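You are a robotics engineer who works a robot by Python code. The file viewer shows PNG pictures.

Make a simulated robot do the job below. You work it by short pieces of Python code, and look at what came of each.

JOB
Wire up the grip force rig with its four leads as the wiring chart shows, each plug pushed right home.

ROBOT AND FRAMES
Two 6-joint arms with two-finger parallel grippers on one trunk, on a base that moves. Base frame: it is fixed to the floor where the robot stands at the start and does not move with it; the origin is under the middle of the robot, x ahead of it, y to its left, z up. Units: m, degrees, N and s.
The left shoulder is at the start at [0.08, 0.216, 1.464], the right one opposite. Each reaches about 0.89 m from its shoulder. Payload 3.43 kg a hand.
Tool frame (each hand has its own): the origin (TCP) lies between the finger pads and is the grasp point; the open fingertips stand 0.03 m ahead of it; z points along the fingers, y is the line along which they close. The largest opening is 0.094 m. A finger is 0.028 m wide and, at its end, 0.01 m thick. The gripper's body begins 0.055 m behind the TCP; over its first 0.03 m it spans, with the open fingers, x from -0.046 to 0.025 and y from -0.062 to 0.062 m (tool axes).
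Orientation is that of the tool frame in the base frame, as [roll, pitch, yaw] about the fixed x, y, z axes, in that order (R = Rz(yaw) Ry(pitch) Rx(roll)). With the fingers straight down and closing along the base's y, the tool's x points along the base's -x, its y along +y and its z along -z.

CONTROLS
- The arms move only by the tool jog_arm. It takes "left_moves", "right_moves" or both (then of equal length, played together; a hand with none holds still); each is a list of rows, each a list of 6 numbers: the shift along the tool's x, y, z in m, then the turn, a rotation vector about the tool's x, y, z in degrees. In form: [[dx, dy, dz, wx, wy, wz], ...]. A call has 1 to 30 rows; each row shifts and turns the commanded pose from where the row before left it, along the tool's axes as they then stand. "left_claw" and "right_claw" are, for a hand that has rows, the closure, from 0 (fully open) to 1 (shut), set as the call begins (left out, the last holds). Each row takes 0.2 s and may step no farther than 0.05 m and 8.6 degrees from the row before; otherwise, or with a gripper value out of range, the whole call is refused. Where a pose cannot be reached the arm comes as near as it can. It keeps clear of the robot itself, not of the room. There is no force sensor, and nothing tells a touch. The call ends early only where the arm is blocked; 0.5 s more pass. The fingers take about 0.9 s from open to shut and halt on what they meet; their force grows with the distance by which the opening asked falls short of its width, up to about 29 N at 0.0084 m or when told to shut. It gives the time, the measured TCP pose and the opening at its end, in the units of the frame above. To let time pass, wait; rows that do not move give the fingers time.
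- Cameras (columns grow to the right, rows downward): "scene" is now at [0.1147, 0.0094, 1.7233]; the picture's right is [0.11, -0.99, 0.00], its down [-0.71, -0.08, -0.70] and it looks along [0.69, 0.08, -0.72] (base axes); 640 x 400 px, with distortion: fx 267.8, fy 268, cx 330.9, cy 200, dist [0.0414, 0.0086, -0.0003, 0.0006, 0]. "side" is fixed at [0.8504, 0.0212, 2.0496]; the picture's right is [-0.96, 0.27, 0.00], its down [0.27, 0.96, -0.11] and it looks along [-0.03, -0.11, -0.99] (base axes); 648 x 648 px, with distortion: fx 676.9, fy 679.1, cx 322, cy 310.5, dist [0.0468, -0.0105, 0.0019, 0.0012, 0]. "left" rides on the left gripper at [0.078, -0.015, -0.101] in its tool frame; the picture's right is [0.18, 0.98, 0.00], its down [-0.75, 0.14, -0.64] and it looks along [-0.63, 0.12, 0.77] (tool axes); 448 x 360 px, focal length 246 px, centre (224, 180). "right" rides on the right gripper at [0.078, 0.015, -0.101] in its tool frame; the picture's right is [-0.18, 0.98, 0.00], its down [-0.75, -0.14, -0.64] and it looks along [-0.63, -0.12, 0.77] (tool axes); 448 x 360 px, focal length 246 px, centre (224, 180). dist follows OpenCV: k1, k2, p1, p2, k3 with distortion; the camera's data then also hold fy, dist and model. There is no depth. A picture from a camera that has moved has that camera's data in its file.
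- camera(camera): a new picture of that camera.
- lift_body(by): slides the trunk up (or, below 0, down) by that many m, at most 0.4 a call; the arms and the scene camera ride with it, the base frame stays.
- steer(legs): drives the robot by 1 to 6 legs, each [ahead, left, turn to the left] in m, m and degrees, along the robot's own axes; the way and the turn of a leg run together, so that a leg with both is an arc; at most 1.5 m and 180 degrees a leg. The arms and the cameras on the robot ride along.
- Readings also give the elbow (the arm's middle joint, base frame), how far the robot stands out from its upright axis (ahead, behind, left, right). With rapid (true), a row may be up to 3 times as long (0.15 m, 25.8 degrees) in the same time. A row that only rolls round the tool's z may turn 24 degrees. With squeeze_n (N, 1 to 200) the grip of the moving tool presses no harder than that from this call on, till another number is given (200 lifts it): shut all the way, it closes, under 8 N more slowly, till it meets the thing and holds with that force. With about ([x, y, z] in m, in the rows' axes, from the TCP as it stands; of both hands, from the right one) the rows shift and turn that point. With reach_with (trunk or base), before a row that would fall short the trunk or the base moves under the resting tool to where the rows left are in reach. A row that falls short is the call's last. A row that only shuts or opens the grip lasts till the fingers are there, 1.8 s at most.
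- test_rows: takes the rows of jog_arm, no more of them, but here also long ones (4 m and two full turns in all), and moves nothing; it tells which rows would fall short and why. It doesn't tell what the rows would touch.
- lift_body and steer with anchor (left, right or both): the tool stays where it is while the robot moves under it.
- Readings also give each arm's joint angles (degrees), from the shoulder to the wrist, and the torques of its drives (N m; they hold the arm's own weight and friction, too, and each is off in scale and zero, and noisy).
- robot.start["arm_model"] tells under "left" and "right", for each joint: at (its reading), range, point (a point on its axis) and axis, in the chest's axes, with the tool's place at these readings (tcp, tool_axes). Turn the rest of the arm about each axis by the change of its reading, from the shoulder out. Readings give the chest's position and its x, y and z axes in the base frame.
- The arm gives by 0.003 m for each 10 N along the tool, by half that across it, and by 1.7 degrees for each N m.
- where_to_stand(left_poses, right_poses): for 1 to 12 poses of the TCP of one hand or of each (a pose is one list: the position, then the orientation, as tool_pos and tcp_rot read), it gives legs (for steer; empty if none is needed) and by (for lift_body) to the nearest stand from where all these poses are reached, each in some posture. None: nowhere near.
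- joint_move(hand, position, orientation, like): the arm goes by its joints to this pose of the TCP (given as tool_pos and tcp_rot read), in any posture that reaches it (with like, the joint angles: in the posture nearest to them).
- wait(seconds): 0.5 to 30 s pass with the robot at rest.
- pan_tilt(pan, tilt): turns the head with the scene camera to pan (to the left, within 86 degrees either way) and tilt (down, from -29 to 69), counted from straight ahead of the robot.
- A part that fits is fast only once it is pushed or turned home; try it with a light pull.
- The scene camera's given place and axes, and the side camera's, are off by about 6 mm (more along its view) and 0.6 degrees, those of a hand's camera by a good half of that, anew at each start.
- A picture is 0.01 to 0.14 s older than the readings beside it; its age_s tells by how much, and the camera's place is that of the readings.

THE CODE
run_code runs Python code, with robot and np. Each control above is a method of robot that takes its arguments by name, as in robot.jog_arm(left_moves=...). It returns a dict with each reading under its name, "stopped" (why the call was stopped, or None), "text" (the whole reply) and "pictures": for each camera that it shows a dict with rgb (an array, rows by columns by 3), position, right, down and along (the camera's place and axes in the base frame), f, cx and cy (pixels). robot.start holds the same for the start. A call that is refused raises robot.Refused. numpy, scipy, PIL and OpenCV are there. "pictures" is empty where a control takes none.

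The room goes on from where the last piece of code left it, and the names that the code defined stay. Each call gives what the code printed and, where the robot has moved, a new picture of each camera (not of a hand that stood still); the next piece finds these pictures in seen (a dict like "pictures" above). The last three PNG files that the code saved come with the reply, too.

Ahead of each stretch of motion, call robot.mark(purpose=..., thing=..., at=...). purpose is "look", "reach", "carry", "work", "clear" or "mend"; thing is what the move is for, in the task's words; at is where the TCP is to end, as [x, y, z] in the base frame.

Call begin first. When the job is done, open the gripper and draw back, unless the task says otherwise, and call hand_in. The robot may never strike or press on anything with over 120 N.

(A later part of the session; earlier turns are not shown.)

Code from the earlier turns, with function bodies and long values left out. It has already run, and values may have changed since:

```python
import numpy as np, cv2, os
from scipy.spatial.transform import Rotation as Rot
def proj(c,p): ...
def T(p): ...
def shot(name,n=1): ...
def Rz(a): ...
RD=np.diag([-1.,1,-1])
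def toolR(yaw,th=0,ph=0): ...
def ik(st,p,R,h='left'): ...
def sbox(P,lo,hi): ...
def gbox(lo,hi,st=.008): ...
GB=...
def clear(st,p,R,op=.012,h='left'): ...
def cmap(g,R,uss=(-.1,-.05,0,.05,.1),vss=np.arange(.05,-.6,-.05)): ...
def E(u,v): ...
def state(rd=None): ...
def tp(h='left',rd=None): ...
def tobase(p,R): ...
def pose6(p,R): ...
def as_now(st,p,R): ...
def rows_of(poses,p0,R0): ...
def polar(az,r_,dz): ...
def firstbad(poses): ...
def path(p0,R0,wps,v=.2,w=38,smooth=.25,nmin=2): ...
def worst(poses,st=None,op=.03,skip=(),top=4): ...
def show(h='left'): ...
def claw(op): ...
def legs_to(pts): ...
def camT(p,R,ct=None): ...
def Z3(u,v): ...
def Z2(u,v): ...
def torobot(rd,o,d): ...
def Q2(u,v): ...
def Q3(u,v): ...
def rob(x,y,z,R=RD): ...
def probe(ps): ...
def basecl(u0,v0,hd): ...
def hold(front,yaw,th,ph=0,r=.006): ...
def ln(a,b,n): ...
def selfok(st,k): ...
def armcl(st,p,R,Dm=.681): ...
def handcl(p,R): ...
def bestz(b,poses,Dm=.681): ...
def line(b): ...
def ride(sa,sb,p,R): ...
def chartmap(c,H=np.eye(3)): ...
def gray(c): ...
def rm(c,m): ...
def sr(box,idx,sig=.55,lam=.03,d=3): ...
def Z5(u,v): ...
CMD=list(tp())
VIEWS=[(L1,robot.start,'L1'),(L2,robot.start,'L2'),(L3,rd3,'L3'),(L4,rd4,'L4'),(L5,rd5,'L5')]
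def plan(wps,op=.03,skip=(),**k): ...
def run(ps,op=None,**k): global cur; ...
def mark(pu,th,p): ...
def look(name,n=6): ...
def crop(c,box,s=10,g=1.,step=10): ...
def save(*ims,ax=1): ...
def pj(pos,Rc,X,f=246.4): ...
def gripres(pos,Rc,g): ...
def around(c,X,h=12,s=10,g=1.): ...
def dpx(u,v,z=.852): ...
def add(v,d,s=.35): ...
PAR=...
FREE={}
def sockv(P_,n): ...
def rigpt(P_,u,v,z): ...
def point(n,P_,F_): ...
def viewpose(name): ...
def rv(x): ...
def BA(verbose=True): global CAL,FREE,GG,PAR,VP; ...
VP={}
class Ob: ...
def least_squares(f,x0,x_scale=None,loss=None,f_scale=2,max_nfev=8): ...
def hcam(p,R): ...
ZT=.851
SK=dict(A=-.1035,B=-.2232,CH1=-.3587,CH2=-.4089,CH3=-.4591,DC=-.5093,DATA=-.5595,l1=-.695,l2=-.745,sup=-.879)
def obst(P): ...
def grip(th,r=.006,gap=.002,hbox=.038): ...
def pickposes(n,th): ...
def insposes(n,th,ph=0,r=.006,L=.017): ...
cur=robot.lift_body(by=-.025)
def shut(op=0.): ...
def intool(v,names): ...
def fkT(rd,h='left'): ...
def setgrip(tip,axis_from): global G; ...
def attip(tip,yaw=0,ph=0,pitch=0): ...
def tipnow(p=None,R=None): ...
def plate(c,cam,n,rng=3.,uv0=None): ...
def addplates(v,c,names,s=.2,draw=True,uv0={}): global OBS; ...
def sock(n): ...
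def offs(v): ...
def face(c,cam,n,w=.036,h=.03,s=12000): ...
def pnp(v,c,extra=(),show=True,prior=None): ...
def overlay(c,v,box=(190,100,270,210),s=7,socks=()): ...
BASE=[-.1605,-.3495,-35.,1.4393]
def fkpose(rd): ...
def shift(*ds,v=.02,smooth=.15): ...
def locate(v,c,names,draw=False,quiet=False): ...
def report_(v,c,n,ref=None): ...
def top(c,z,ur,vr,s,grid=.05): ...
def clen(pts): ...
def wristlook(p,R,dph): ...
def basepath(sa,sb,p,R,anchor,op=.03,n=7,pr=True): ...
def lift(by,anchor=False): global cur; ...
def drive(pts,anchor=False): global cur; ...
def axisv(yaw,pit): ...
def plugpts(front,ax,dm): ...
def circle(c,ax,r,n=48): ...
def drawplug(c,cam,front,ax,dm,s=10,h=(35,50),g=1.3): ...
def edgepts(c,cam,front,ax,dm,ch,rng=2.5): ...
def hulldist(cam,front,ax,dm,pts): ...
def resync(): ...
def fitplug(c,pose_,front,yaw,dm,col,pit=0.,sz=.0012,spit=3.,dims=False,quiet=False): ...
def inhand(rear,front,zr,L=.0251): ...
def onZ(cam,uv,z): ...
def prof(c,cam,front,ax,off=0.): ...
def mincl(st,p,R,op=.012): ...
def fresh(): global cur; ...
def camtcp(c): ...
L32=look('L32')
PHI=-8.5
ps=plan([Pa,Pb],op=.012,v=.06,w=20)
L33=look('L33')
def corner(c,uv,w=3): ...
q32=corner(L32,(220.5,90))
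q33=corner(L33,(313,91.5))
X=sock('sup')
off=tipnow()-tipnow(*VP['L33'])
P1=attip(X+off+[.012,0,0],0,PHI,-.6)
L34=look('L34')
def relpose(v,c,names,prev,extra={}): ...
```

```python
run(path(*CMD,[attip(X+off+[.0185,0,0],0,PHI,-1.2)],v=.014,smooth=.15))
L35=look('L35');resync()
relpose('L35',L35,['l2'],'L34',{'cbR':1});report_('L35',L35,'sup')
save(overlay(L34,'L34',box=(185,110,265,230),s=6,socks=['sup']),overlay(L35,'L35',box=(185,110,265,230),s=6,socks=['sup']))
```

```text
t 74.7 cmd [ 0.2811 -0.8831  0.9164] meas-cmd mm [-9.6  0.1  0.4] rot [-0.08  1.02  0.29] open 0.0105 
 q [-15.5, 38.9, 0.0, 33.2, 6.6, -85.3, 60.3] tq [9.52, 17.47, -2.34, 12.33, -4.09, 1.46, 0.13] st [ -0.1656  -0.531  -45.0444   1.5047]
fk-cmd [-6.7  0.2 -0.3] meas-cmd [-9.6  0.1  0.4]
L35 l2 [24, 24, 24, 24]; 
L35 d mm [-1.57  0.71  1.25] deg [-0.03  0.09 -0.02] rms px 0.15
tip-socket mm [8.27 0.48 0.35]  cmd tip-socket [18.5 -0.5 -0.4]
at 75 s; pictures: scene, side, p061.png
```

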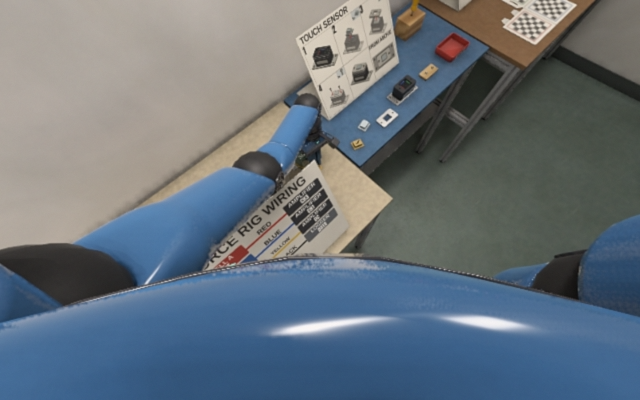

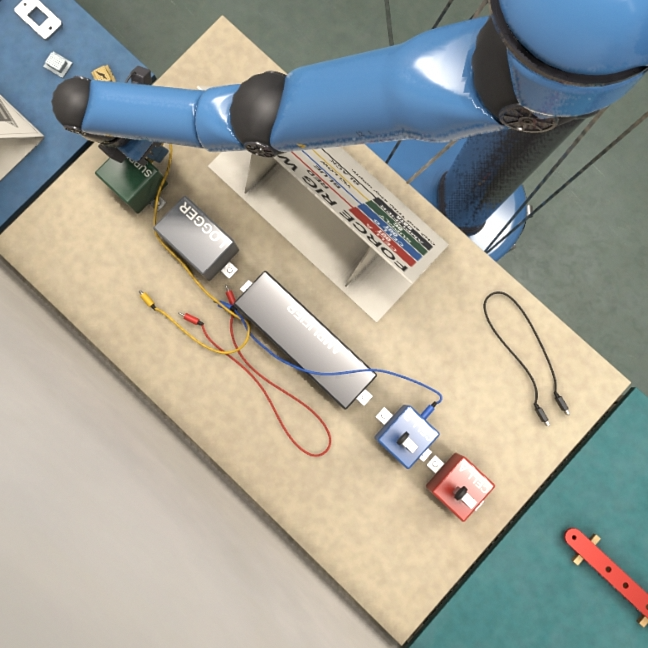

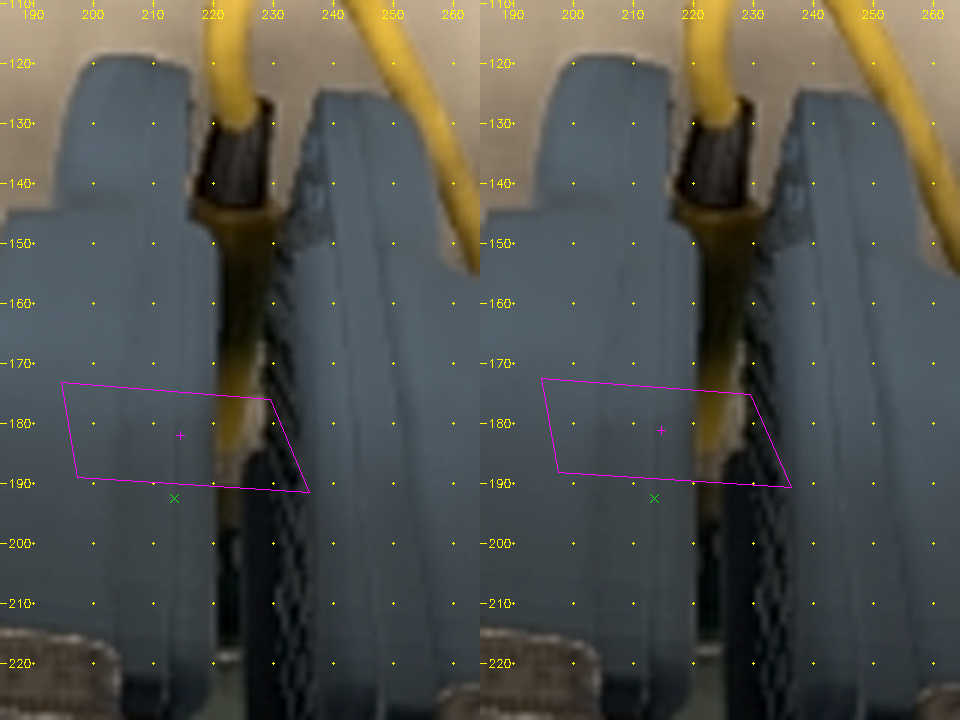

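```python
for c_,rd,n in VIEWS:
    if 26<rd['t']<33 and n in VP:
        p_,R_=VP[n];print(n,rd['t'],((p_+R_@[-.0299,0,.0287]-sock('B'))*1000).round(2),rd['left_joint torques'])
# rows along the slit
for c_ in(L33,L34,L35):
    g=c_['rgb'].astype(float)[176:200,222:225].mean(1);print(np.round(g[:,0]).astype(int));print(np.round(g[:,2]).astype(int))
cam=hcam(*VP['L35']);X=sock('sup')
for dv in(.003,.004,.005): 
    zz=np.sqrt(.0057**2-dv**2);print(dv,proj(cam,X+[0,dv,zz]),proj(cam,X+[0,dv,.0102]))
```

```text
L11 26.5 [-4.14 -0.77 -0.41] [-0.73, 1.98, -2.47, 9.19, -0.07, -0.02, 0.18]
L12 27.6 [2.94 0.8  0.62] [-0.41, 2.54, -2.49, 9.64, 0.22, 0.33, -0.05]
L13 28.8 [9.8  0.87 0.36] [0.1, 7.28, -2.41, 12.18, -0.64, 1.92, 0.08]
L14 29.7 [14.13  0.99  0.43] [-0.48, 9.16, -2.38, 12.43, -0.69, 2.79, 0.16]
L15 30.3 [14.57  1.34  0.1 ] [-0.69, 11.11, -2.36, 13.46, -0.64, 3.57, 0.18]
L16 31.3 [13.39 -0.04  0.87] [-0.32, 0.34, -2.53, 9.58, 0.7, -0.68, 0.06]
[ 64  67  70  72  75  76  78  78  76  68  65  63  64  86 103 101  99  97  94  91  87  84  79  78]
[10 10 12 13 15 16 19 23 31 37 43 44 44 63 78 76 73 72 69 69 66 64 60 59]
[51 55 57 60 63 65 66 67 65 56 51 51 50 50 49 25 21 21 22 21 20 16  5  6]
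[ 7  7  8  9 10 11 14 19 25 27 31 34 33 35 36 13 10 11 12 12 13 11  3  6]
[49 53 57 60 64 66 68 69 67 55 50 50 49 48 28 20 20 21 21 18 12  4  4  8]
[ 6  7  8  8 11 12 15 20 26 26 29 32 33 34 16  9 10 11 12 11  8  3  5  9]
0.003 [220.5325 185.3158] [222.0608 189.758 ]
0.004 [221.8499 184.7858] [223.6455 189.8533]
0.005 [222.9972 183.8382] [225.225  189.9483]
at 75 s; pictures: none, as the robot has not moved
```

```python
run(path(*CMD,[attip(X+off+[.0060,0,0],0,PHI,0)],v=.025,smooth=.15))
L36=look('L36');resync()
relpose('L36',L36,['l2'],'L35',{'cbR':1});report_('L36',L36,'sup')
g=L36['rgb'].astype(float)[176:200,222:225].mean(1);print(np.round(g[:,0]).astype(int))
```

```text
t 75.7 cmd [ 0.2692 -0.8832  0.917 ] meas-cmd mm [ 2.3  0.2 -0.2] rot [ 0.02 -0.17  0.2 ] open 0.0105 
 q [-16.0, 38.1, 0.0, 35.1, 6.5, -86.3, 61.0] tq [-2.79, 15.44, -2.28, 7.67, 0.96, -0.25, 0.08] st [ -0.1591  -0.5301 -44.9569   1.5044]
fk-cmd [ 1.2 -0.8  1. ] meas-cmd [ 2.3  0.2 -0.2]
L36 l2 [24, 24, 24, 24]; 
L36 d mm [0.29 0.97 0.53] deg [-0.05  0.03 -0.05] rms px 0.15
tip-socket mm [8.13 0.26 0.63]  cmd tip-socket [ 6.  -0.5 -0.4]
[50 55 59 62 65 68 70 71 69 57 51 52 50 50 29 21 21 22 21 17 14  4  5  9]
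at 76 s; pictures: scene, right, side
```

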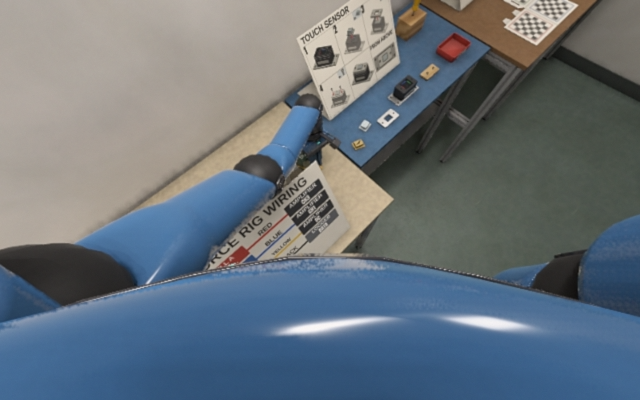

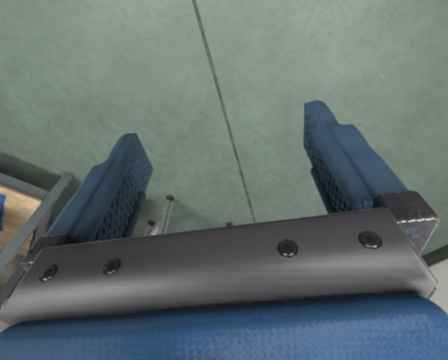

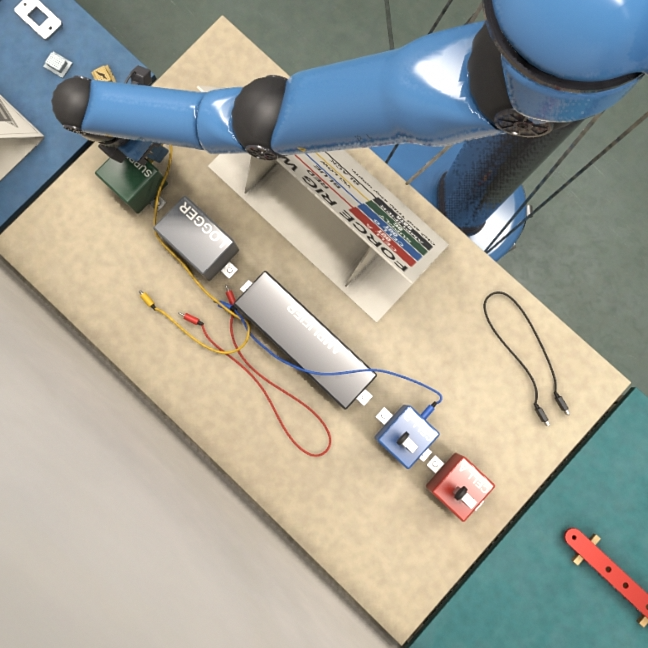

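```python
SK.update({n:float(sock(n)[1]) for n in SK});print(SK)
UF=.2912;ZS=.8901
def search(posesets,us,vs,hds,zs=None,Dm=.679,top_=6):
    out=[]
    for hd in hds:
        for u0 in us:
            for v0 in vs:
                b=basecl(u0,v0,hd)
                if b[0]<.025 or b[2]<.003: continue
                for z in zs:
                    m=min(armcl((u0,v0,hd,z),p,R,Dm) for p,R in posesets)
                    if m>0: out.append((round(float(m),4),u0,v0,hd,z))
    out.sort(reverse=True);return out[:top_]
import time;t0=time.time()
for th in(12,15,18):
    Pz=[hold((UF+d,SK['l1'],ZS),0,th,0,.004) for d in(.002,-.012)]
    print(th,search(Pz,[round(x,3) for x in np.arange(-.26,-.119,.01)],[round(x,3) for x in np.arange(-.52,-.30,.01)],(-15,-22,-30,-38,-45),(1.505,1.49)),time.time()-t0)
```

```text
{'A': -0.1027885852455797, 'B': -0.22270527223364475, 'CH1': -0.35783105336612314, 'CH2': -0.4080966510893902, 'CH3': -0.45836224881265725, 'DC': -0.5086278465359243, 'DATA': -0.5588934442591913, 'l1': -0.6902805513874485, 'l2': -0.7460741617790759, 'sup': -0.8786499345142774}
12 [(0.0333, np.float64(-0.16), np.float64(-0.33), -38, 1.505), (0.0314, np.float64(-0.18), np.float64(-0.31), -45, 1.505), (0.028, np.float64(-0.17), np.float64(-0.31), -45, 1.505), (0.0279, np.float64(-0.16), np.float64(-0.32), -38, 1.49), (0.0278, np.float64(-0.17), np.float64(-0.34), -38, 1.505), (0.0276, np.float64(-0.16), np.float64(-0.37), -30, 1.505)] 2.7087976932525635
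15 [(0.0369, np.float64(-0.17), np.float64(-0.31), -45, 1.505), (0.0331, np.float64(-0.16), np.float64(-0.31), -45, 1.505), (0.033, np.float64(-0.16), np.float64(-0.34), -38, 1.505), (0.0319, np.float64(-0.18), np.float64(-0.35), -38, 1.505), (0.0311, np.float64(-0.18), np.float64(-0.32), -45, 1.505), (0.0309, np.float64(-0.17), np.float64(-0.3), -45, 1.49)] 5.178926706314087
18 [(0.0365, np.float64(-0.17), np.float64(-0.32), -45, 1.505), (0.0326, np.float64(-0.16), np.float64(-0.35), -38, 1.505), (0.0324, np.float64(-0.16), np.float64(-0.32), -45, 1.505), (0.032, np.float64(-0.18), np.float64(-0.36), -38, 1.505), (0.0309, np.float64(-0.18), np.float64(-0.33), -45, 1.505), (0.0309, np.float64(-0.2), np.float64(-0.34), -45, 1.505)] 7.835421800613403
at 76 s; pictures: none, as the robot has not moved
```

```python
rg=lambda a,b,s=.01:[float(round(x,3)) for x in np.arange(a,b+1e-6,s)]
for th in(12,16):
    Pz=[hold((UF+d,SK['l1'],ZS),0,th,0,.004) for d in(.002,-.012)];print('hand l1',th,[handcl(*q) for q in Pz])
    Pz=[hold((UF+d,SK['DATA'],ZS),0,th,0,.004) for d in(.002,-.012)];print('hand DATA',th,[handcl(*q) for q in Pz])
    for hd in(-10,-20,-30,-38,-45,-55):
        print(th,hd,search(Pz,rg(-.34,-.11),rg(-.42,-.1),(hd,),(1.505,1.49,1.47),top_=3))
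```

```text
hand l1 12 [(0.0262, 'cam', 'gusset'), (0.0127, 'cam', 'gusset')]
hand DATA 12 [(0.04, 'body', 'box'), (0.0284, 'cam', 'chart')]
12 -10 [(0.016, -0.19, -0.36, -10, 1.505), (0.0149, -0.2, -0.37, -10, 1.505), (0.0113, -0.18, -0.36, -10, 1.505)]
12 -20 [(0.0142, -0.21, -0.33, -20, 1.505), (0.0132, -0.22, -0.32, -20, 1.49), (0.0126, -0.22, -0.34, -20, 1.505)]
12 -30 [(0.016, -0.24, -0.3, -30, 1.505), (0.0145, -0.25, -0.31, -30, 1.505), (0.0134, -0.26, -0.32, -30, 1.505)]
12 -38 [(0.0145, -0.25, -0.27, -38, 1.505), (0.0133, -0.26, -0.26, -38, 1.49), (0.0128, -0.26, -0.28, -38, 1.505)]
12 -45 [(0.0146, -0.27, -0.25, -45, 1.505), (0.013, -0.28, -0.26, -45, 1.505), (0.012, -0.29, -0.25, -45, 1.49)]
12 -55 [(0.0144, -0.28, -0.21, -55, 1.505), (0.0133, -0.29, -0.2, -55, 1.49), (0.0128, -0.29, -0.22, -55, 1.505)]
hand l1 16 [(0.0344, 'cam', 'gusset'), (0.0208, 'cam', 'gusset')]
hand DATA 16 [(0.0362, 'block', 'box'), (0.0345, 'cam', 'chart')]
16 -10 [(0.0173, -0.17, -0.36, -10, 1.505), (0.0159, -0.18, -0.37, -10, 1.505), (0.0149, -0.19, -0.38, -10, 1.505)]
16 -20 [(0.0208, -0.2, -0.33, -20, 1.505), (0.0192, -0.21, -0.34, -20, 1.505), (0.0179, -0.22, -0.35, -20, 1.505)]
16 -30 [(0.0176, -0.22, -0.3, -30, 1.505), (0.0157, -0.23, -0.31, -30, 1.505), (0.0144, -0.24, -0.3, -30, 1.49)]
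16 -38 [(0.0192, -0.25, -0.28, -38, 1.505), (0.0178, -0.26, -0.29, -38, 1.505), (0.0166, -0.27, -0.3, -38, 1.505)]
16 -45 [(0.0142, -0.26, -0.26, -45, 1.505), (0.0128, -0.27, -0.27, -45, 1.505), (0.0127, -0.27, -0.25, -45, 1.49)]
16 -55 [(0.0193, -0.28, -0.22, -55, 1.505), (0.0179, -0.29, -0.23, -55, 1.505), (0.0168, -0.3, -0.24, -55, 1.505)]
at 76 s; pictures: none, as the robot has not moved
```

```python
D15=shot('side',12)
save(crop(D15,(520,380,585,435),16,1.5))
top(D15,ZT+.004,(-.02,.32),(.02,-.42),2600)
```

```text
at 76 s; pictures: p062.png, p063.png
```

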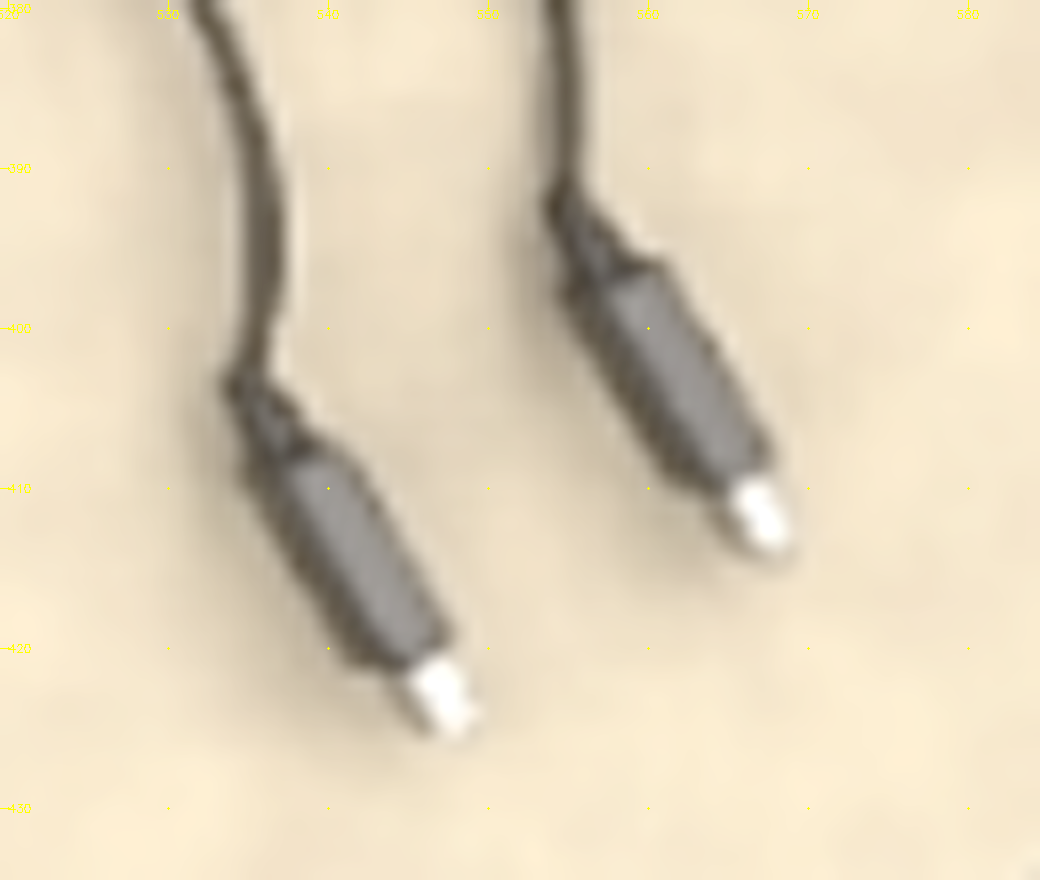

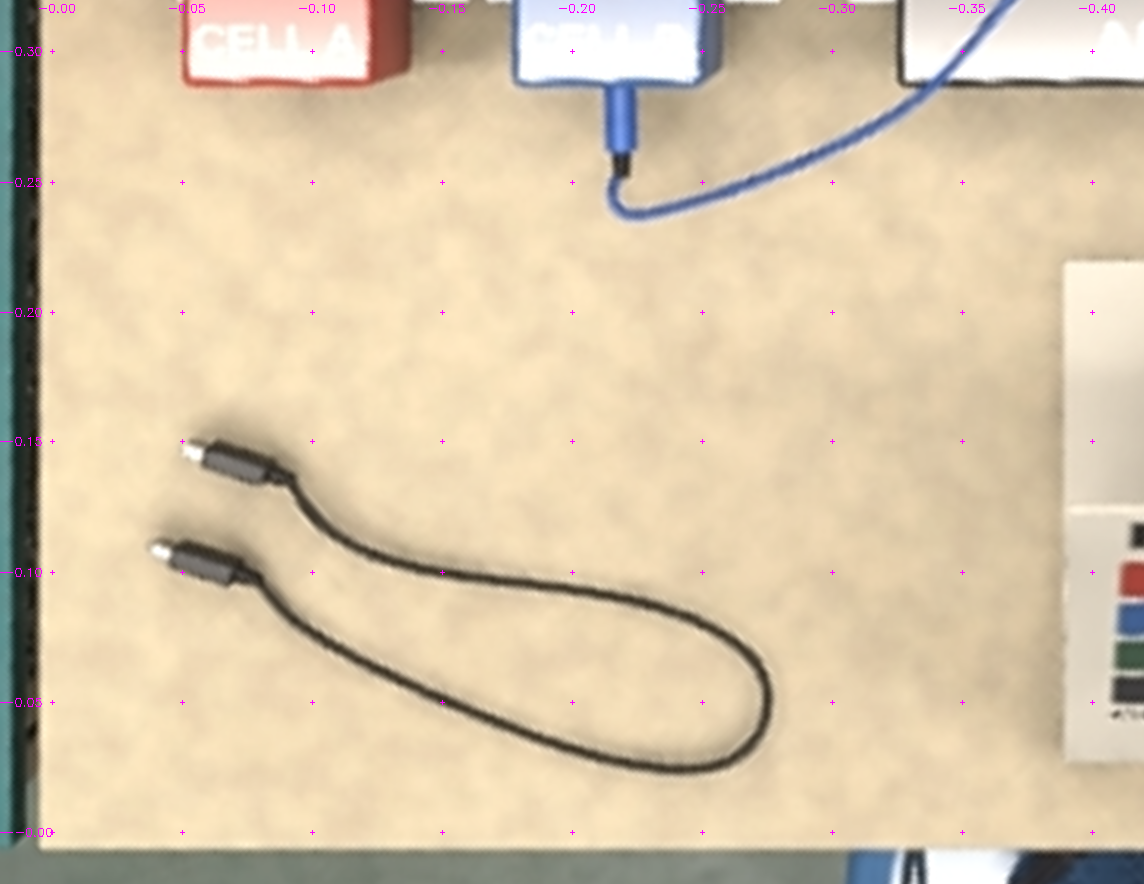

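```python
save(face(L32,hcam(*VP['L32']),'l1'),face(L33,hcam(*VP['L33']),'l1'),face(L32,hcam(*VP['L32']),'DATA'))
save(face(L32,hcam(*VP['L32']),'sup'),face(L33,hcam(*VP['L33']),'l2'),face(L34,hcam(*VP['L34']),'l1'))
```

```text
at 76 s; pictures: p064.png, p065.png
```

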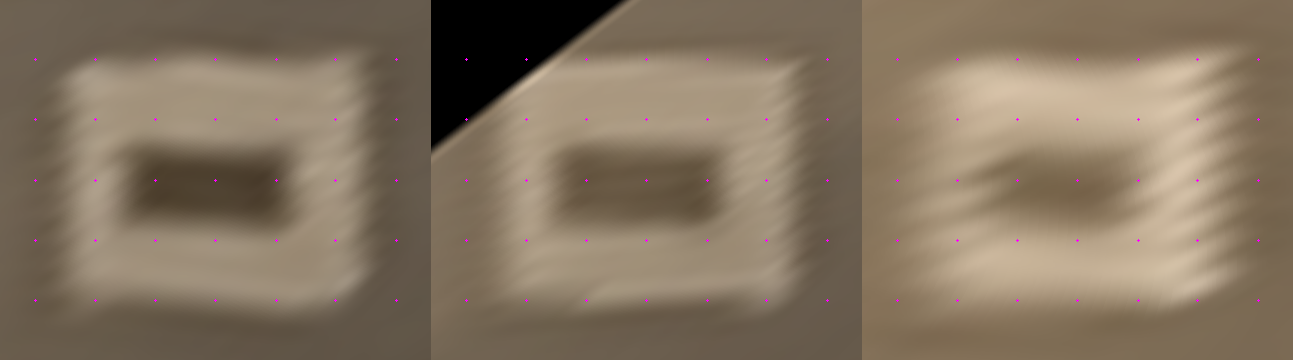

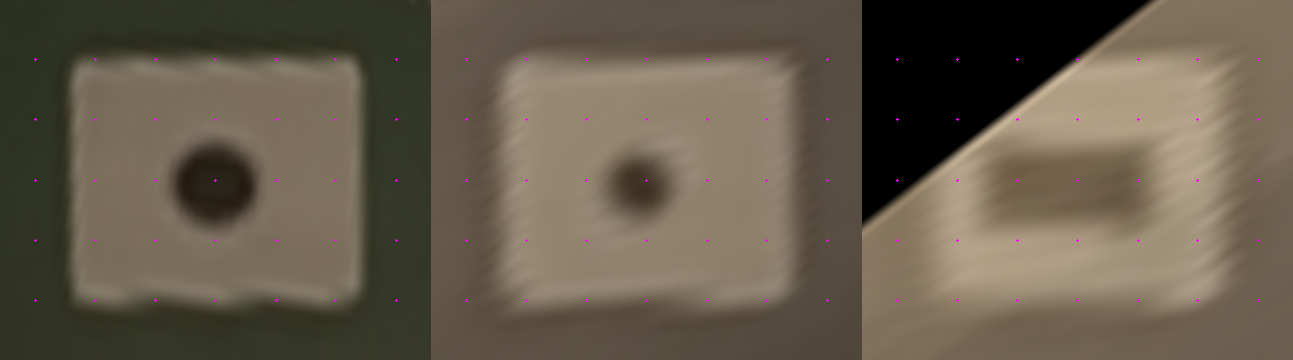

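```python
K1=np.array([.1535,-.061,ZT+.004])
def bodycl(st,k):
    e=Rz(-st[2])@(k['el']-[st[0],st[1],0]);return sbox(e[None],(-.3,-.09,0),(.09,.09,2))[0]
for th in(12,15):
    Pz=[hold((UF+d,SK['l1'],ZS),0,th,0,.004) for d in(.002,-.012)]
    Pp=[hold(K1+[du,0,dz],75,th,0,.004) for du,dz in((0,0),(-.012,.01),(0,.07))]
    out=[]
    for hd in(-5,-10,-15,-20,-25,-30,-35,-40):
        for m,u0,v0,_,z in search(Pz,rg(-.30,-.10),rg(-.52,-.30),(hd,),(1.505,),top_=40):
            okz=[zt for zt in(1.505,1.48,1.45,1.42) if all(armcl((u0,v0,hd,zt),*q)>0 for q in Pp)]
            if okz and m>.012:
                k=ik((u0,v0,hd,okz[0]),*Pp[0]);out.append((m,u0,v0,hd,okz,k['q'].round(0).tolist(),round(bodycl((u0,v0,hd),k),3)))
    out.sort(reverse=True)
    for o_ in out[:8]: print(th,o_)
```

```text
12 (0.0222, -0.18, -0.43, -20, [1.505], [69.0, -10.0, 96.0, 5.0, -97.0, 26.0], np.float64(0.103))
12 (0.022, -0.16, -0.44, -15, [1.505], [64.0, -10.0, 97.0, 5.0, -97.0, 26.0], np.float64(0.1))
12 (0.0213, -0.14, -0.45, -10, [1.505], [59.0, -11.0, 97.0, 5.0, -97.0, 26.0], np.float64(0.099))
12 (0.0206, -0.23, -0.37, -40, [1.505], [89.0, -10.0, 96.0, 5.0, -97.0, 26.0], np.float64(0.102))
12 (0.0198, -0.12, -0.46, -5, [1.505], [55.0, -11.0, 97.0, 5.0, -97.0, 25.0], np.float64(0.099))
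12 (0.0197, -0.2, -0.4, -30, [1.505], [80.0, -11.0, 97.0, 5.0, -97.0, 25.0], np.float64(0.095))
12 (0.0193, -0.19, -0.44, -20, [1.505], [69.0, -7.0, 94.0, 5.0, -97.0, 27.0], np.float64(0.116))
12 (0.0193, -0.21, -0.43, -25, [1.505], [73.0, -7.0, 93.0, 5.0, -97.0, 27.0], np.float64(0.122))
15 (0.0262, -0.2, -0.38, -35, [1.505], [87.0, -11.0, 97.0, 6.0, -100.0, 23.0], np.float64(0.094))
15 (0.0257, -0.13, -0.45, -10, [1.505], [62.0, -10.0, 96.0, 6.0, -100.0, 23.0], np.float64(0.101))
15 (0.025, -0.22, -0.37, -40, [1.505], [91.0, -9.0, 95.0, 6.0, -100.0, 24.0], np.float64(0.105))
15 (0.0238, -0.19, -0.4, -30, [1.505], [82.0, -10.0, 96.0, 6.0, -100.0, 23.0], np.float64(0.098))
15 (0.0235, -0.18, -0.44, -20, [1.505], [71.0, -7.0, 93.0, 6.0, -100.0, 25.0], np.float64(0.118))
15 (0.0233, -0.16, -0.45, -15, [1.505], [66.0, -8.0, 94.0, 6.0, -100.0, 24.0], np.float64(0.115))
15 (0.0228, -0.21, -0.39, -35, [1.505], [87.0, -9.0, 95.0, 6.0, -100.0, 24.0], np.float64(0.107))
15 (0.0224, -0.14, -0.46, -10, [1.505], [61.0, -8.0, 94.0, 6.0, -100.0, 24.0], np.float64(0.113))
at 76 s; pictures: none, as the robot has not moved
```

```python
print({k:(v.min(0),v.max(0),len(v)) for k,v in GB.items()})
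pr,Rr=tp('right');s_=state();print('right tcp',pr,'in base',Rz(-s_[2])@(pr-[s_[0],s_[1],0]),'elbow',T(cur['right_elbow']) if 'right_elbow' in cur else [k for k in cur.keys()])
t0=time.time()
for i in range(50): clear(state(),*CMD)
print((time.time()-t0)/50)
```

```text
{'body': (array([-0.025, -0.05 , -0.11 ]), array([ 0.025,  0.05 , -0.055]), 464), 'block': (array([-0.048, -0.016, -0.11 ]), array([-0.025,  0.016, -0.06 ]), 144), 'cam': (array([ 0.025, -0.035, -0.135]), array([ 0.102,  0.005, -0.088]), 314)}
right tcp [-0.4963 -1.0454  1.0086] in base [ 0.1255 -0.6029  1.0086] elbow [-0.3009 -0.7987  1.1506]
0.010701522827148438
at 76 s; pictures: none, as the robot has not moved
```

```python
from scipy.optimize import minimize
def edges(lo,hi,st=.02):
    G_=gbox(np.array(lo),np.array(hi),st);m=(np.isclose(G_,lo)|np.isclose(G_,hi)).sum(1)>=2;return G_[m]
HP=np.vstack([edges(v.min(0),v.max(0)) for v in GB.values()])
def fastcl(st,poses,op=.012,plug=None):
    "per pose: clearance of arm, hand, fingers (and plug), reach, joint margins"
    F=edges((-.014,-op/2-.012,-.02),(.014,op/2+.012,.03),.025)
    if plug is not None: F=np.vstack([F,plug])
    ks=[ik(st,p,R) for p,R in poses];t8=np.linspace(0,1,10)[:,None];t20=np.linspace(0,1,22)[:,None]
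    A_=np.array([np.vstack([k['sh']+t8*(k['el']-k['sh']),k['f0']+t20*(k['w']-k['f0']),k['w']+t8[::3]*(.09*R[:,2]),p+HP@R.T,p+F@R.T]) for k,(p,R) in zip(ks,poses)])
    rr=np.r_[[.052]*10,[.035]*22,[.04]*4,np.zeros(len(HP)+len(F))]
    d=np.min(list(obst(A_.reshape(-1,3)).values()),0).reshape(len(poses),-1)-rr
    q=np.array([k['q'] for k in ks]);D=np.array([k['D'] for k in ks]);bc=np.array([bodycl(st,k) for k in ks])
    return d[:,:32].min(1),d[:,32:36+len(HP)].min(1),d[:,36+len(HP):].min(1),D,q,bc
def optpath(st,P0,P1,init,op=.012,plug=None,m=(.028,.02,.018),extra=None,n=4,it=40,wl=1.):
    "way points between two poses that keep the margins, short and smooth"
    R0=[w[1] for w in init]
    def wps(x): x=x.reshape(-1,6);return [(w[0]+a[:3]*.05,rv(a[3:]*.25)@R) for w,a,R in zip(init,x,R0)]
    def samp(W_):
        out=[]
        for (pa,Ra),(pb,Rb) in zip(W_[:-1],W_[1:]):
            r=Rot.from_matrix(Ra.T@Rb).as_rotvec()
            for t in np.arange(n)/n: out.append((pa+t*(pb-pa),Ra@rv(t*r)))
        return out+[W_[-1]]
    e0=fastcl(st,[P0,P1],op,plug);N=(len(init)+1)*n+1;ramp=np.minimum(np.arange(N),np.arange(N)[::-1])/n
    def marg(j,mm):
        i=np.arange(N);return np.minimum(mm,np.minimum(e0[j][0]+i/n*mm*.8,e0[j][1]+i[::-1]/n*mm*.8))
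    M=[marg(j,m[j]) for j in range(3)]
    def cost(x):
        W_=[P0]+wps(x)+[P1];S=samp(W_);a,h,f,D,q,bc=fastcl(st,S,op,plug);pos=lambda z:np.clip(z,0,None)
        V=np.array([np.r_[b[0]-a_[0],.17*Rot.from_matrix(b[1]@a_[1].T).as_rotvec()] for a_,b in zip(W_[:-1],W_[1:])])
        c=wl*len(V)*(V**2).sum()+.5*len(V)*(np.diff(V,axis=0)**2).sum()
        c+=600*((pos(M[0]-a)**2).sum()+(pos(M[1]-h)**2).sum()+(pos(M[2]-f)**2).sum()+4*(pos(D-max(.672,e0[3].max()))**2).sum()+(pos(.092-bc)**2).sum())
        c+=.002*((pos(-109-q[:,4])**2).sum()+(pos(q[:,4]+25)**2).sum()+(pos(np.abs(q[:,5])-160)**2).sum()+(pos(q[:,0]-100)**2).sum())
        if extra: c+=extra(S)
        return c
    o=minimize(cost,np.zeros(6*len(init)),method='L-BFGS-B',options=dict(maxiter=it,eps=1e-3,maxfun=100000))
    W_=wps(o.x);a,h,f,D,q,bc=fastcl(st,samp([P0]+W_+[P1]),op,plug)
    print('cost %.4f arm %.3f hand %.3f finger %.3f D %.3f q6 %.0f body %.3f'%(o.fun,a.min(),h.min(),f[1:-1].min(),D.max(),q[:,4].min(),bc.min()))
    return W_
def desc(P_):
    p,R=P_;y,ph,th=Rot.from_matrix(R@RD.T).as_euler('ZXY',degrees=True);return np.round(p,3).tolist(),'yaw %.0f th %.0f ph %.0f'%(y,th,-ph)
t0=time.time();fastcl(state(),[tuple(CMD)]*17);print(time.time()-t0,len(HP))
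# stand for the black lead's logger end
Pz=[hold((UF+d,SK['l1'],ZS),0,15,0,.004) for d in(.002,-.012)]
for o_ in search(Pz,rg(-.24,-.19,.005),rg(-.40,-.34,.005),(-40,),(1.505,),top_=14):
    st=(o_[1],o_[2],-40,1.505);k=ik(st,*hold(K1+[-.012,0,0],75,15,0,.004));print(o_,round(ik(st,*Pz[0])['D'],4),k['q'].round(0),round(bodycl(st,k),3),np.round(basecl(*st[:3]),3))
```

```text
0.013442039489746094 104
(0.0282, -0.2, -0.355, -40, 1.505) 0.6782 [  95.  -14.  100.    5. -100.   20.] 0.074 [0.085 0.073 0.046]
(0.0281, -0.19, -0.35, -40, 1.505) 0.6767 [ 96. -16. 101.   5. -99.  19.] 0.065 [0.076 0.063 0.036]
(0.0261, -0.205, -0.36, -40, 1.505) 0.6773 [  95.  -13.   99.    5. -100.   21.] 0.081 [0.091 0.078 0.051]
(0.0259, -0.195, -0.355, -40, 1.505) 0.6758 [  96.  -14.  100.    5. -100.   20.] 0.071 [0.082 0.068 0.041]
(0.025, -0.22, -0.37, -40, 1.505) 0.6784 [  93.  -10.   96.    6. -100.   22.] 0.097 [0.107 0.093 0.066]
(0.0242, -0.21, -0.365, -40, 1.505) 0.6766 [  94.  -12.   98.    5. -100.   21.] 0.088 [0.098 0.083 0.056]
(0.0239, -0.2, -0.36, -40, 1.505) 0.6749 [  95.  -13.   99.    5. -100.   20.] 0.078 [0.089 0.073 0.046]
(0.0238, -0.19, -0.355, -40, 1.505) 0.6734 [  97.  -15.  100.    5. -100.   19.] 0.069 [0.081 0.063 0.036]
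(0.0234, -0.225, -0.375, -40, 1.505) 0.6778 [  93.   -9.   95.    6. -100.   22.] 0.104 [0.113 0.098 0.071]
(0.0225, -0.215, -0.37, -40, 1.505) 0.6759 [  94.  -11.   97.    5. -100.   21.] 0.094 [0.104 0.088 0.061]
(0.022, -0.205, -0.365, -40, 1.505) 0.6741 [  95.  -12.   98.    5. -100.   20.] 0.085 [0.096 0.078 0.051]
(0.0219, -0.23, -0.38, -40, 1.505) 0.6773 [  93.   -8.   94.    6. -100.   22.] 0.111 [0.12  0.103 0.076]
(0.0217, -0.195, -0.36, -40, 1.505) 0.6725 [  96.  -14.   99.    5. -100.   19.] 0.076 [0.087 0.068 0.041]
(0.0209, -0.22, -0.375, -40, 1.505) 0.6752 [  94.  -10.   96.    5. -100.   21.] 0.101 [0.111 0.093 0.066]
at 76 s; pictures: none, as the robot has not moved
```

```python
S1=(-.218,-.372,-40,1.505);s0=tuple(BASE)
Pup=(CMD[0]-.042*CMD[1][:,2]+[.001,0,0],CMD[1]);T0=(np.array([.345,-.86,1.035]),toolR(8,4,-6))
ps0=path(*CMD,[Pup,T0],v=.16);worst(ps0,op=.03)
T1=basepath(s0,S1,*T0,False);print(desc(T1))
Phov=hold(K1+[0,0,.07],75,15,0,.004);print(desc(Phov))
init=[(np.array([.34,-.52,1.1]),toolR(20,-10,10)),(np.array([.28,-.36,1.08]),toolR(35,-8,8)),(np.array([.21,-.22,1.02]),toolR(55,0,0))]
t0=time.time();W1=optpath(S1,T1,Phov,init,op=.04,it=30);print(time.time()-t0)
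for w in W1: print(desc(w))
ps1=path(*T1,W1+[Phov],v=.24,w=38);worst(ps1,st=S1,op=.04)
```

```text
n 7 Dmax 0.668 qmin [ -16.   32.   37.    1. -107.   61.] qmax [-10.  38.  68.   6. -88.  63.]
   [('finger', 'box', 0.0033, 1), ('fore', 'chart', 0.034, 0), ('finger', 'table', 0.0371, 0), ('body', 'box', 0.0392, 0)]
ride [ 0.314 -0.655  1.034] worst (0.0388, 'fore', 'chart') Dmax 0.606 q6 -107 leg 0.107 rod 0.005
([0.314, -0.655, 1.034], 'yaw 13 th 4 ph -6')
([0.149, -0.078, 0.955], 'yaw 75 th 15 ph -0')
cost 0.5329 arm 0.024 hand 0.019 finger 0.018 D 0.606 q6 -112 body 0.090
12.252096176147461
([0.301, -0.521, 1.053], 'yaw 30 th -7 ph 6')
([0.289, -0.361, 1.018], 'yaw 45 th 2 ph 7')
([0.254, -0.2, 0.975], 'yaw 60 th 10 ph 4')
n 16 Dmax 0.594 qmin [  -9.  -12.   72.   -4. -112.   25.] qmax [  92.   30.  118.   10. -106.   70.]
   [('cam', 'chart', 0.0195, 4), ('finger', 'bar', 0.0226, 10), ('finger', 'box', 0.024, 10), ('fore', 'chart', 0.0242, 2)]
at 76 s; pictures: none, as the robot has not moved
```

```python
mark('clear','yellow lead plug in SUPPLY DC',T0[0])
shut(.03)
L37=look('L37')
run(ps0)
mark('reach','black lead plug',Phov[0])
drive([S1[:3]])
D16=shot('side',6);top(D16,ZS,(0.15,0.62),(-0.15,-1.0),1500)
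save(crop(L37,(170,95,290,225),7,1.4))
```

```text
t 76.9 cmd [ 0.2692 -0.8832  0.917 ] meas-cmd mm [ 0.   1.  -0.3] rot [ 0.02 -0.17  0.2 ] open 0.0294 
 q [-16.2, 38.1, 0.0, 34.9, 6.4, -86.2, 61.1] tq [-0.16, 15.08, -2.51, 8.18, 0.37, -0.24, 0.1] st [ -0.1605  -0.5298 -45.0097   1.5059]
t 78.7 cmd [ 0.345 -0.86   1.035] meas-cmd mm [0.6 1.1 0.5] rot [-0.16  0.3  -0.01] open 0.0294 
 q [-9.6, 32.2, 0.0, 68.0, 1.2, -107.4, 63.0] tq [-0.6, 14.3, -2.68, 9.09, 0.13, -0.05, 0.1] st [ -0.1606  -0.5297 -45.0097   1.5059]
drive t 80.4 None [ -0.2165  -0.3769 -40.281    1.5071] [-0.837, 0.003] meas-cmd [-0.2  0.2 -1.4] [-0.09  0.31  0.05]
at 80 s; pictures: scene, right, left, side, p066.png, p067.png
```

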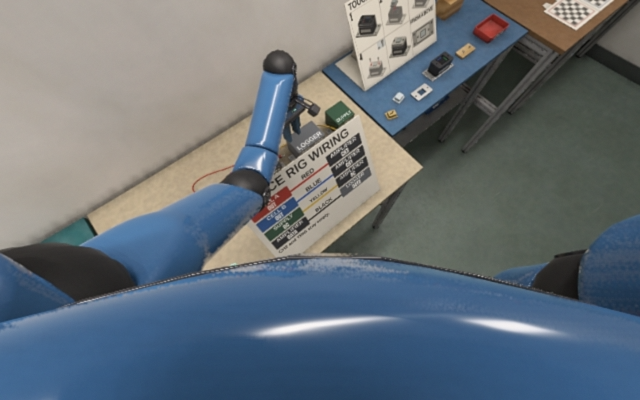

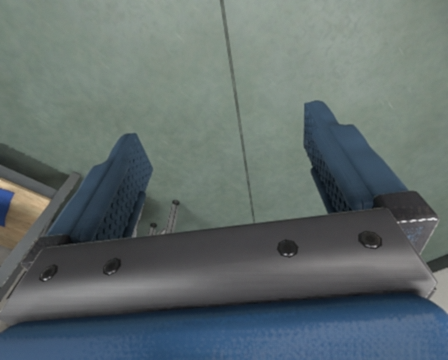

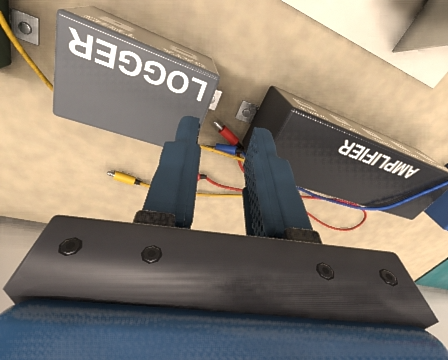

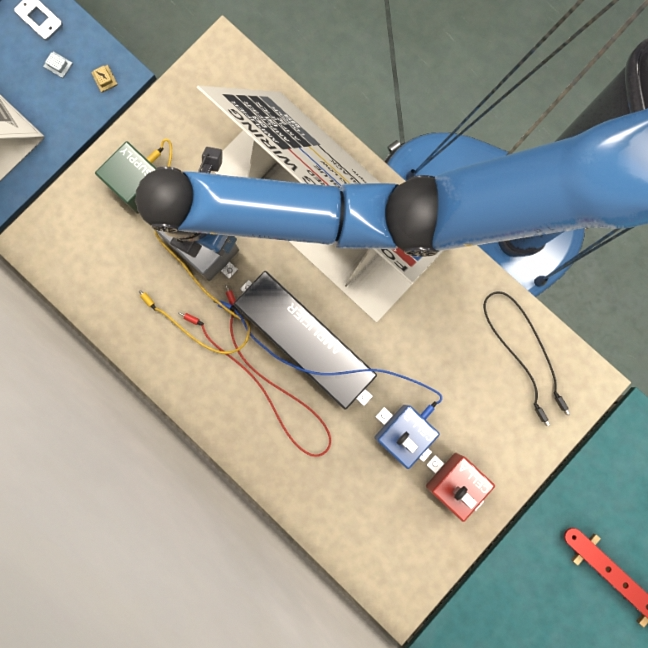

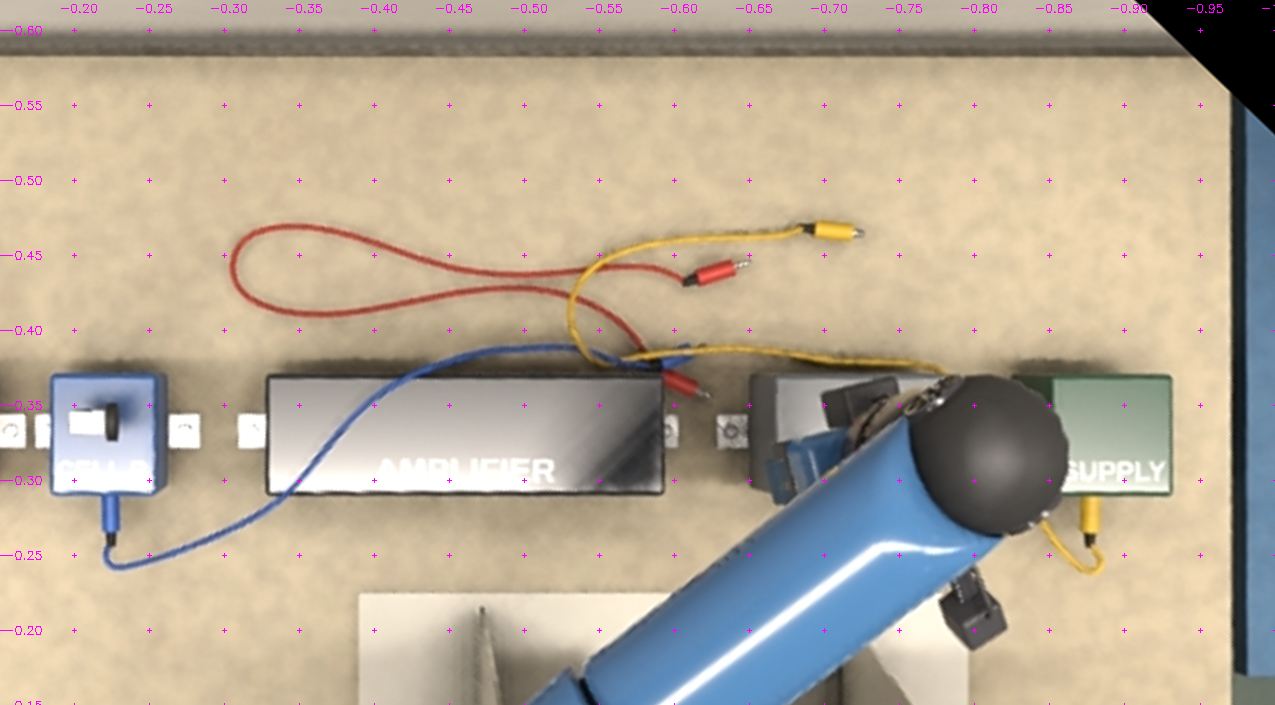

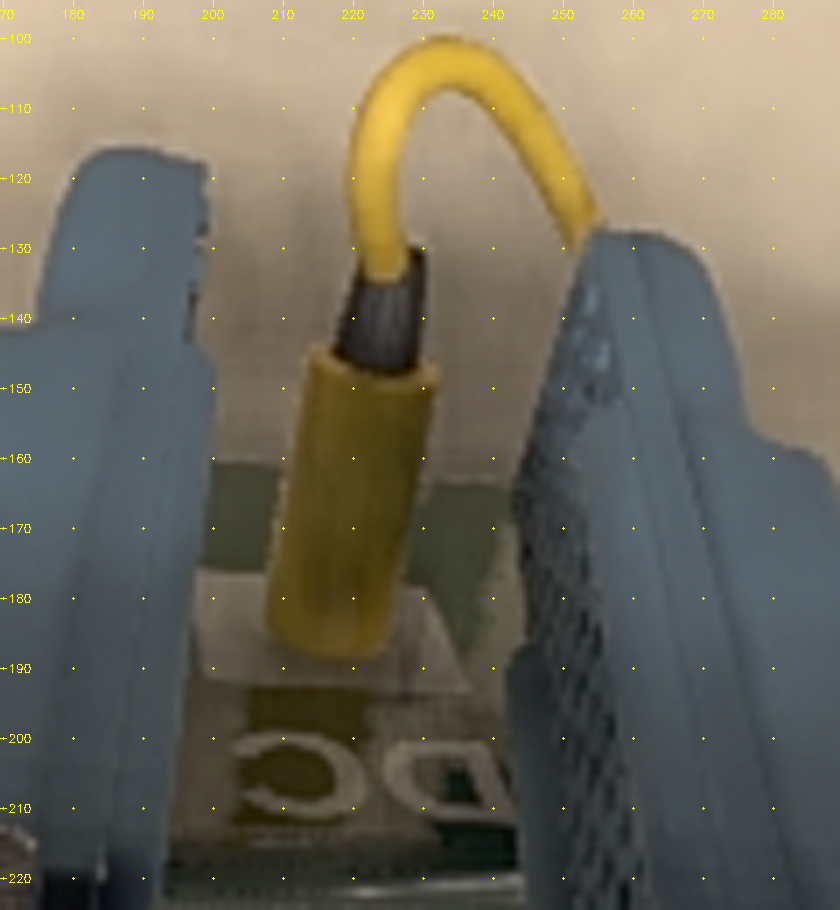

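```python
st=state()
W1=optpath(st,tuple(CMD),Phov,W1,op=.04,it=15,m=(.028,.022,.025))
for w in W1: print(desc(w))
ps=plan(W1+[Phov],op=.04,v=.22,w=38)
```

```text
cost 0.5302 arm 0.024 hand 0.021 finger 0.025 D 0.606 q6 -112 body 0.090
([0.301, -0.522, 1.054], 'yaw 31 th -6 ph 6')
([0.29, -0.358, 1.025], 'yaw 46 th 1 ph 7')
([0.252, -0.199, 0.982], 'yaw 60 th 9 ph 4')
n 17 Dmax 0.595 qmin [  -9.  -12.   72.   -3. -112.   24.] qmax [  93.   30.  120.    9. -106.   70.]
   [('cam', 'chart', 0.0217, 5), ('finger', 'bar', 0.0218, 10), ('fore', 'chart', 0.0245, 2), ('finger', 'box', 0.0278, 11)]
every row is in reach
at 80 s; pictures: scene, side
```

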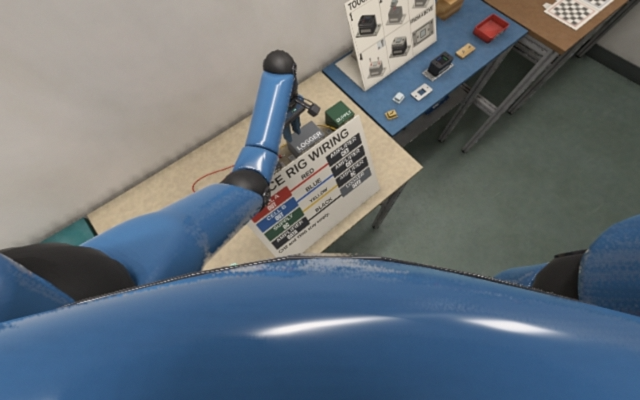

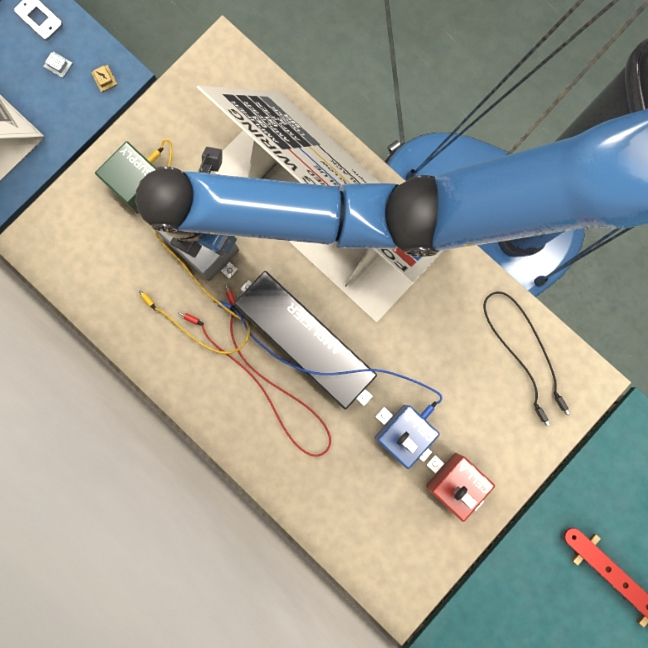

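```python
Pk=hold(K1+[-.012,0,0],75,15,0,.004)
print(robot.test_rows(left_moves=rows_of(ps+[Pk],*CMD))['text'][:300])
run(ps,op=.044)
L38=look('L38');resync()
save(crop(L38,(0,0,448,360),2,1.2,step=50),crop(L38,(170,50,300,160),6,1.6))
```

```text
every row is in reach
t 84.8 cmd [ 0.1489 -0.0781  0.9546] meas-cmd mm [-2.   2.9 -0.6] rot [-0.05  0.21 -0.25] open 0.0435 
 q [93.1, -9.4, 0.0, 108.0, 5.9, -112.6, 23.7] tq [-0.9, 5.29, -2.35, 9.85, 0.32, -0.3, 0.16] st [ -0.2189  -0.3729 -40.2866   1.5059]
fk-cmd [-0.3 -0.6  0.7] meas-cmd [-2.   2.9 -0.6]
at 85 s; pictures: scene, right, left, side, p068.png
```

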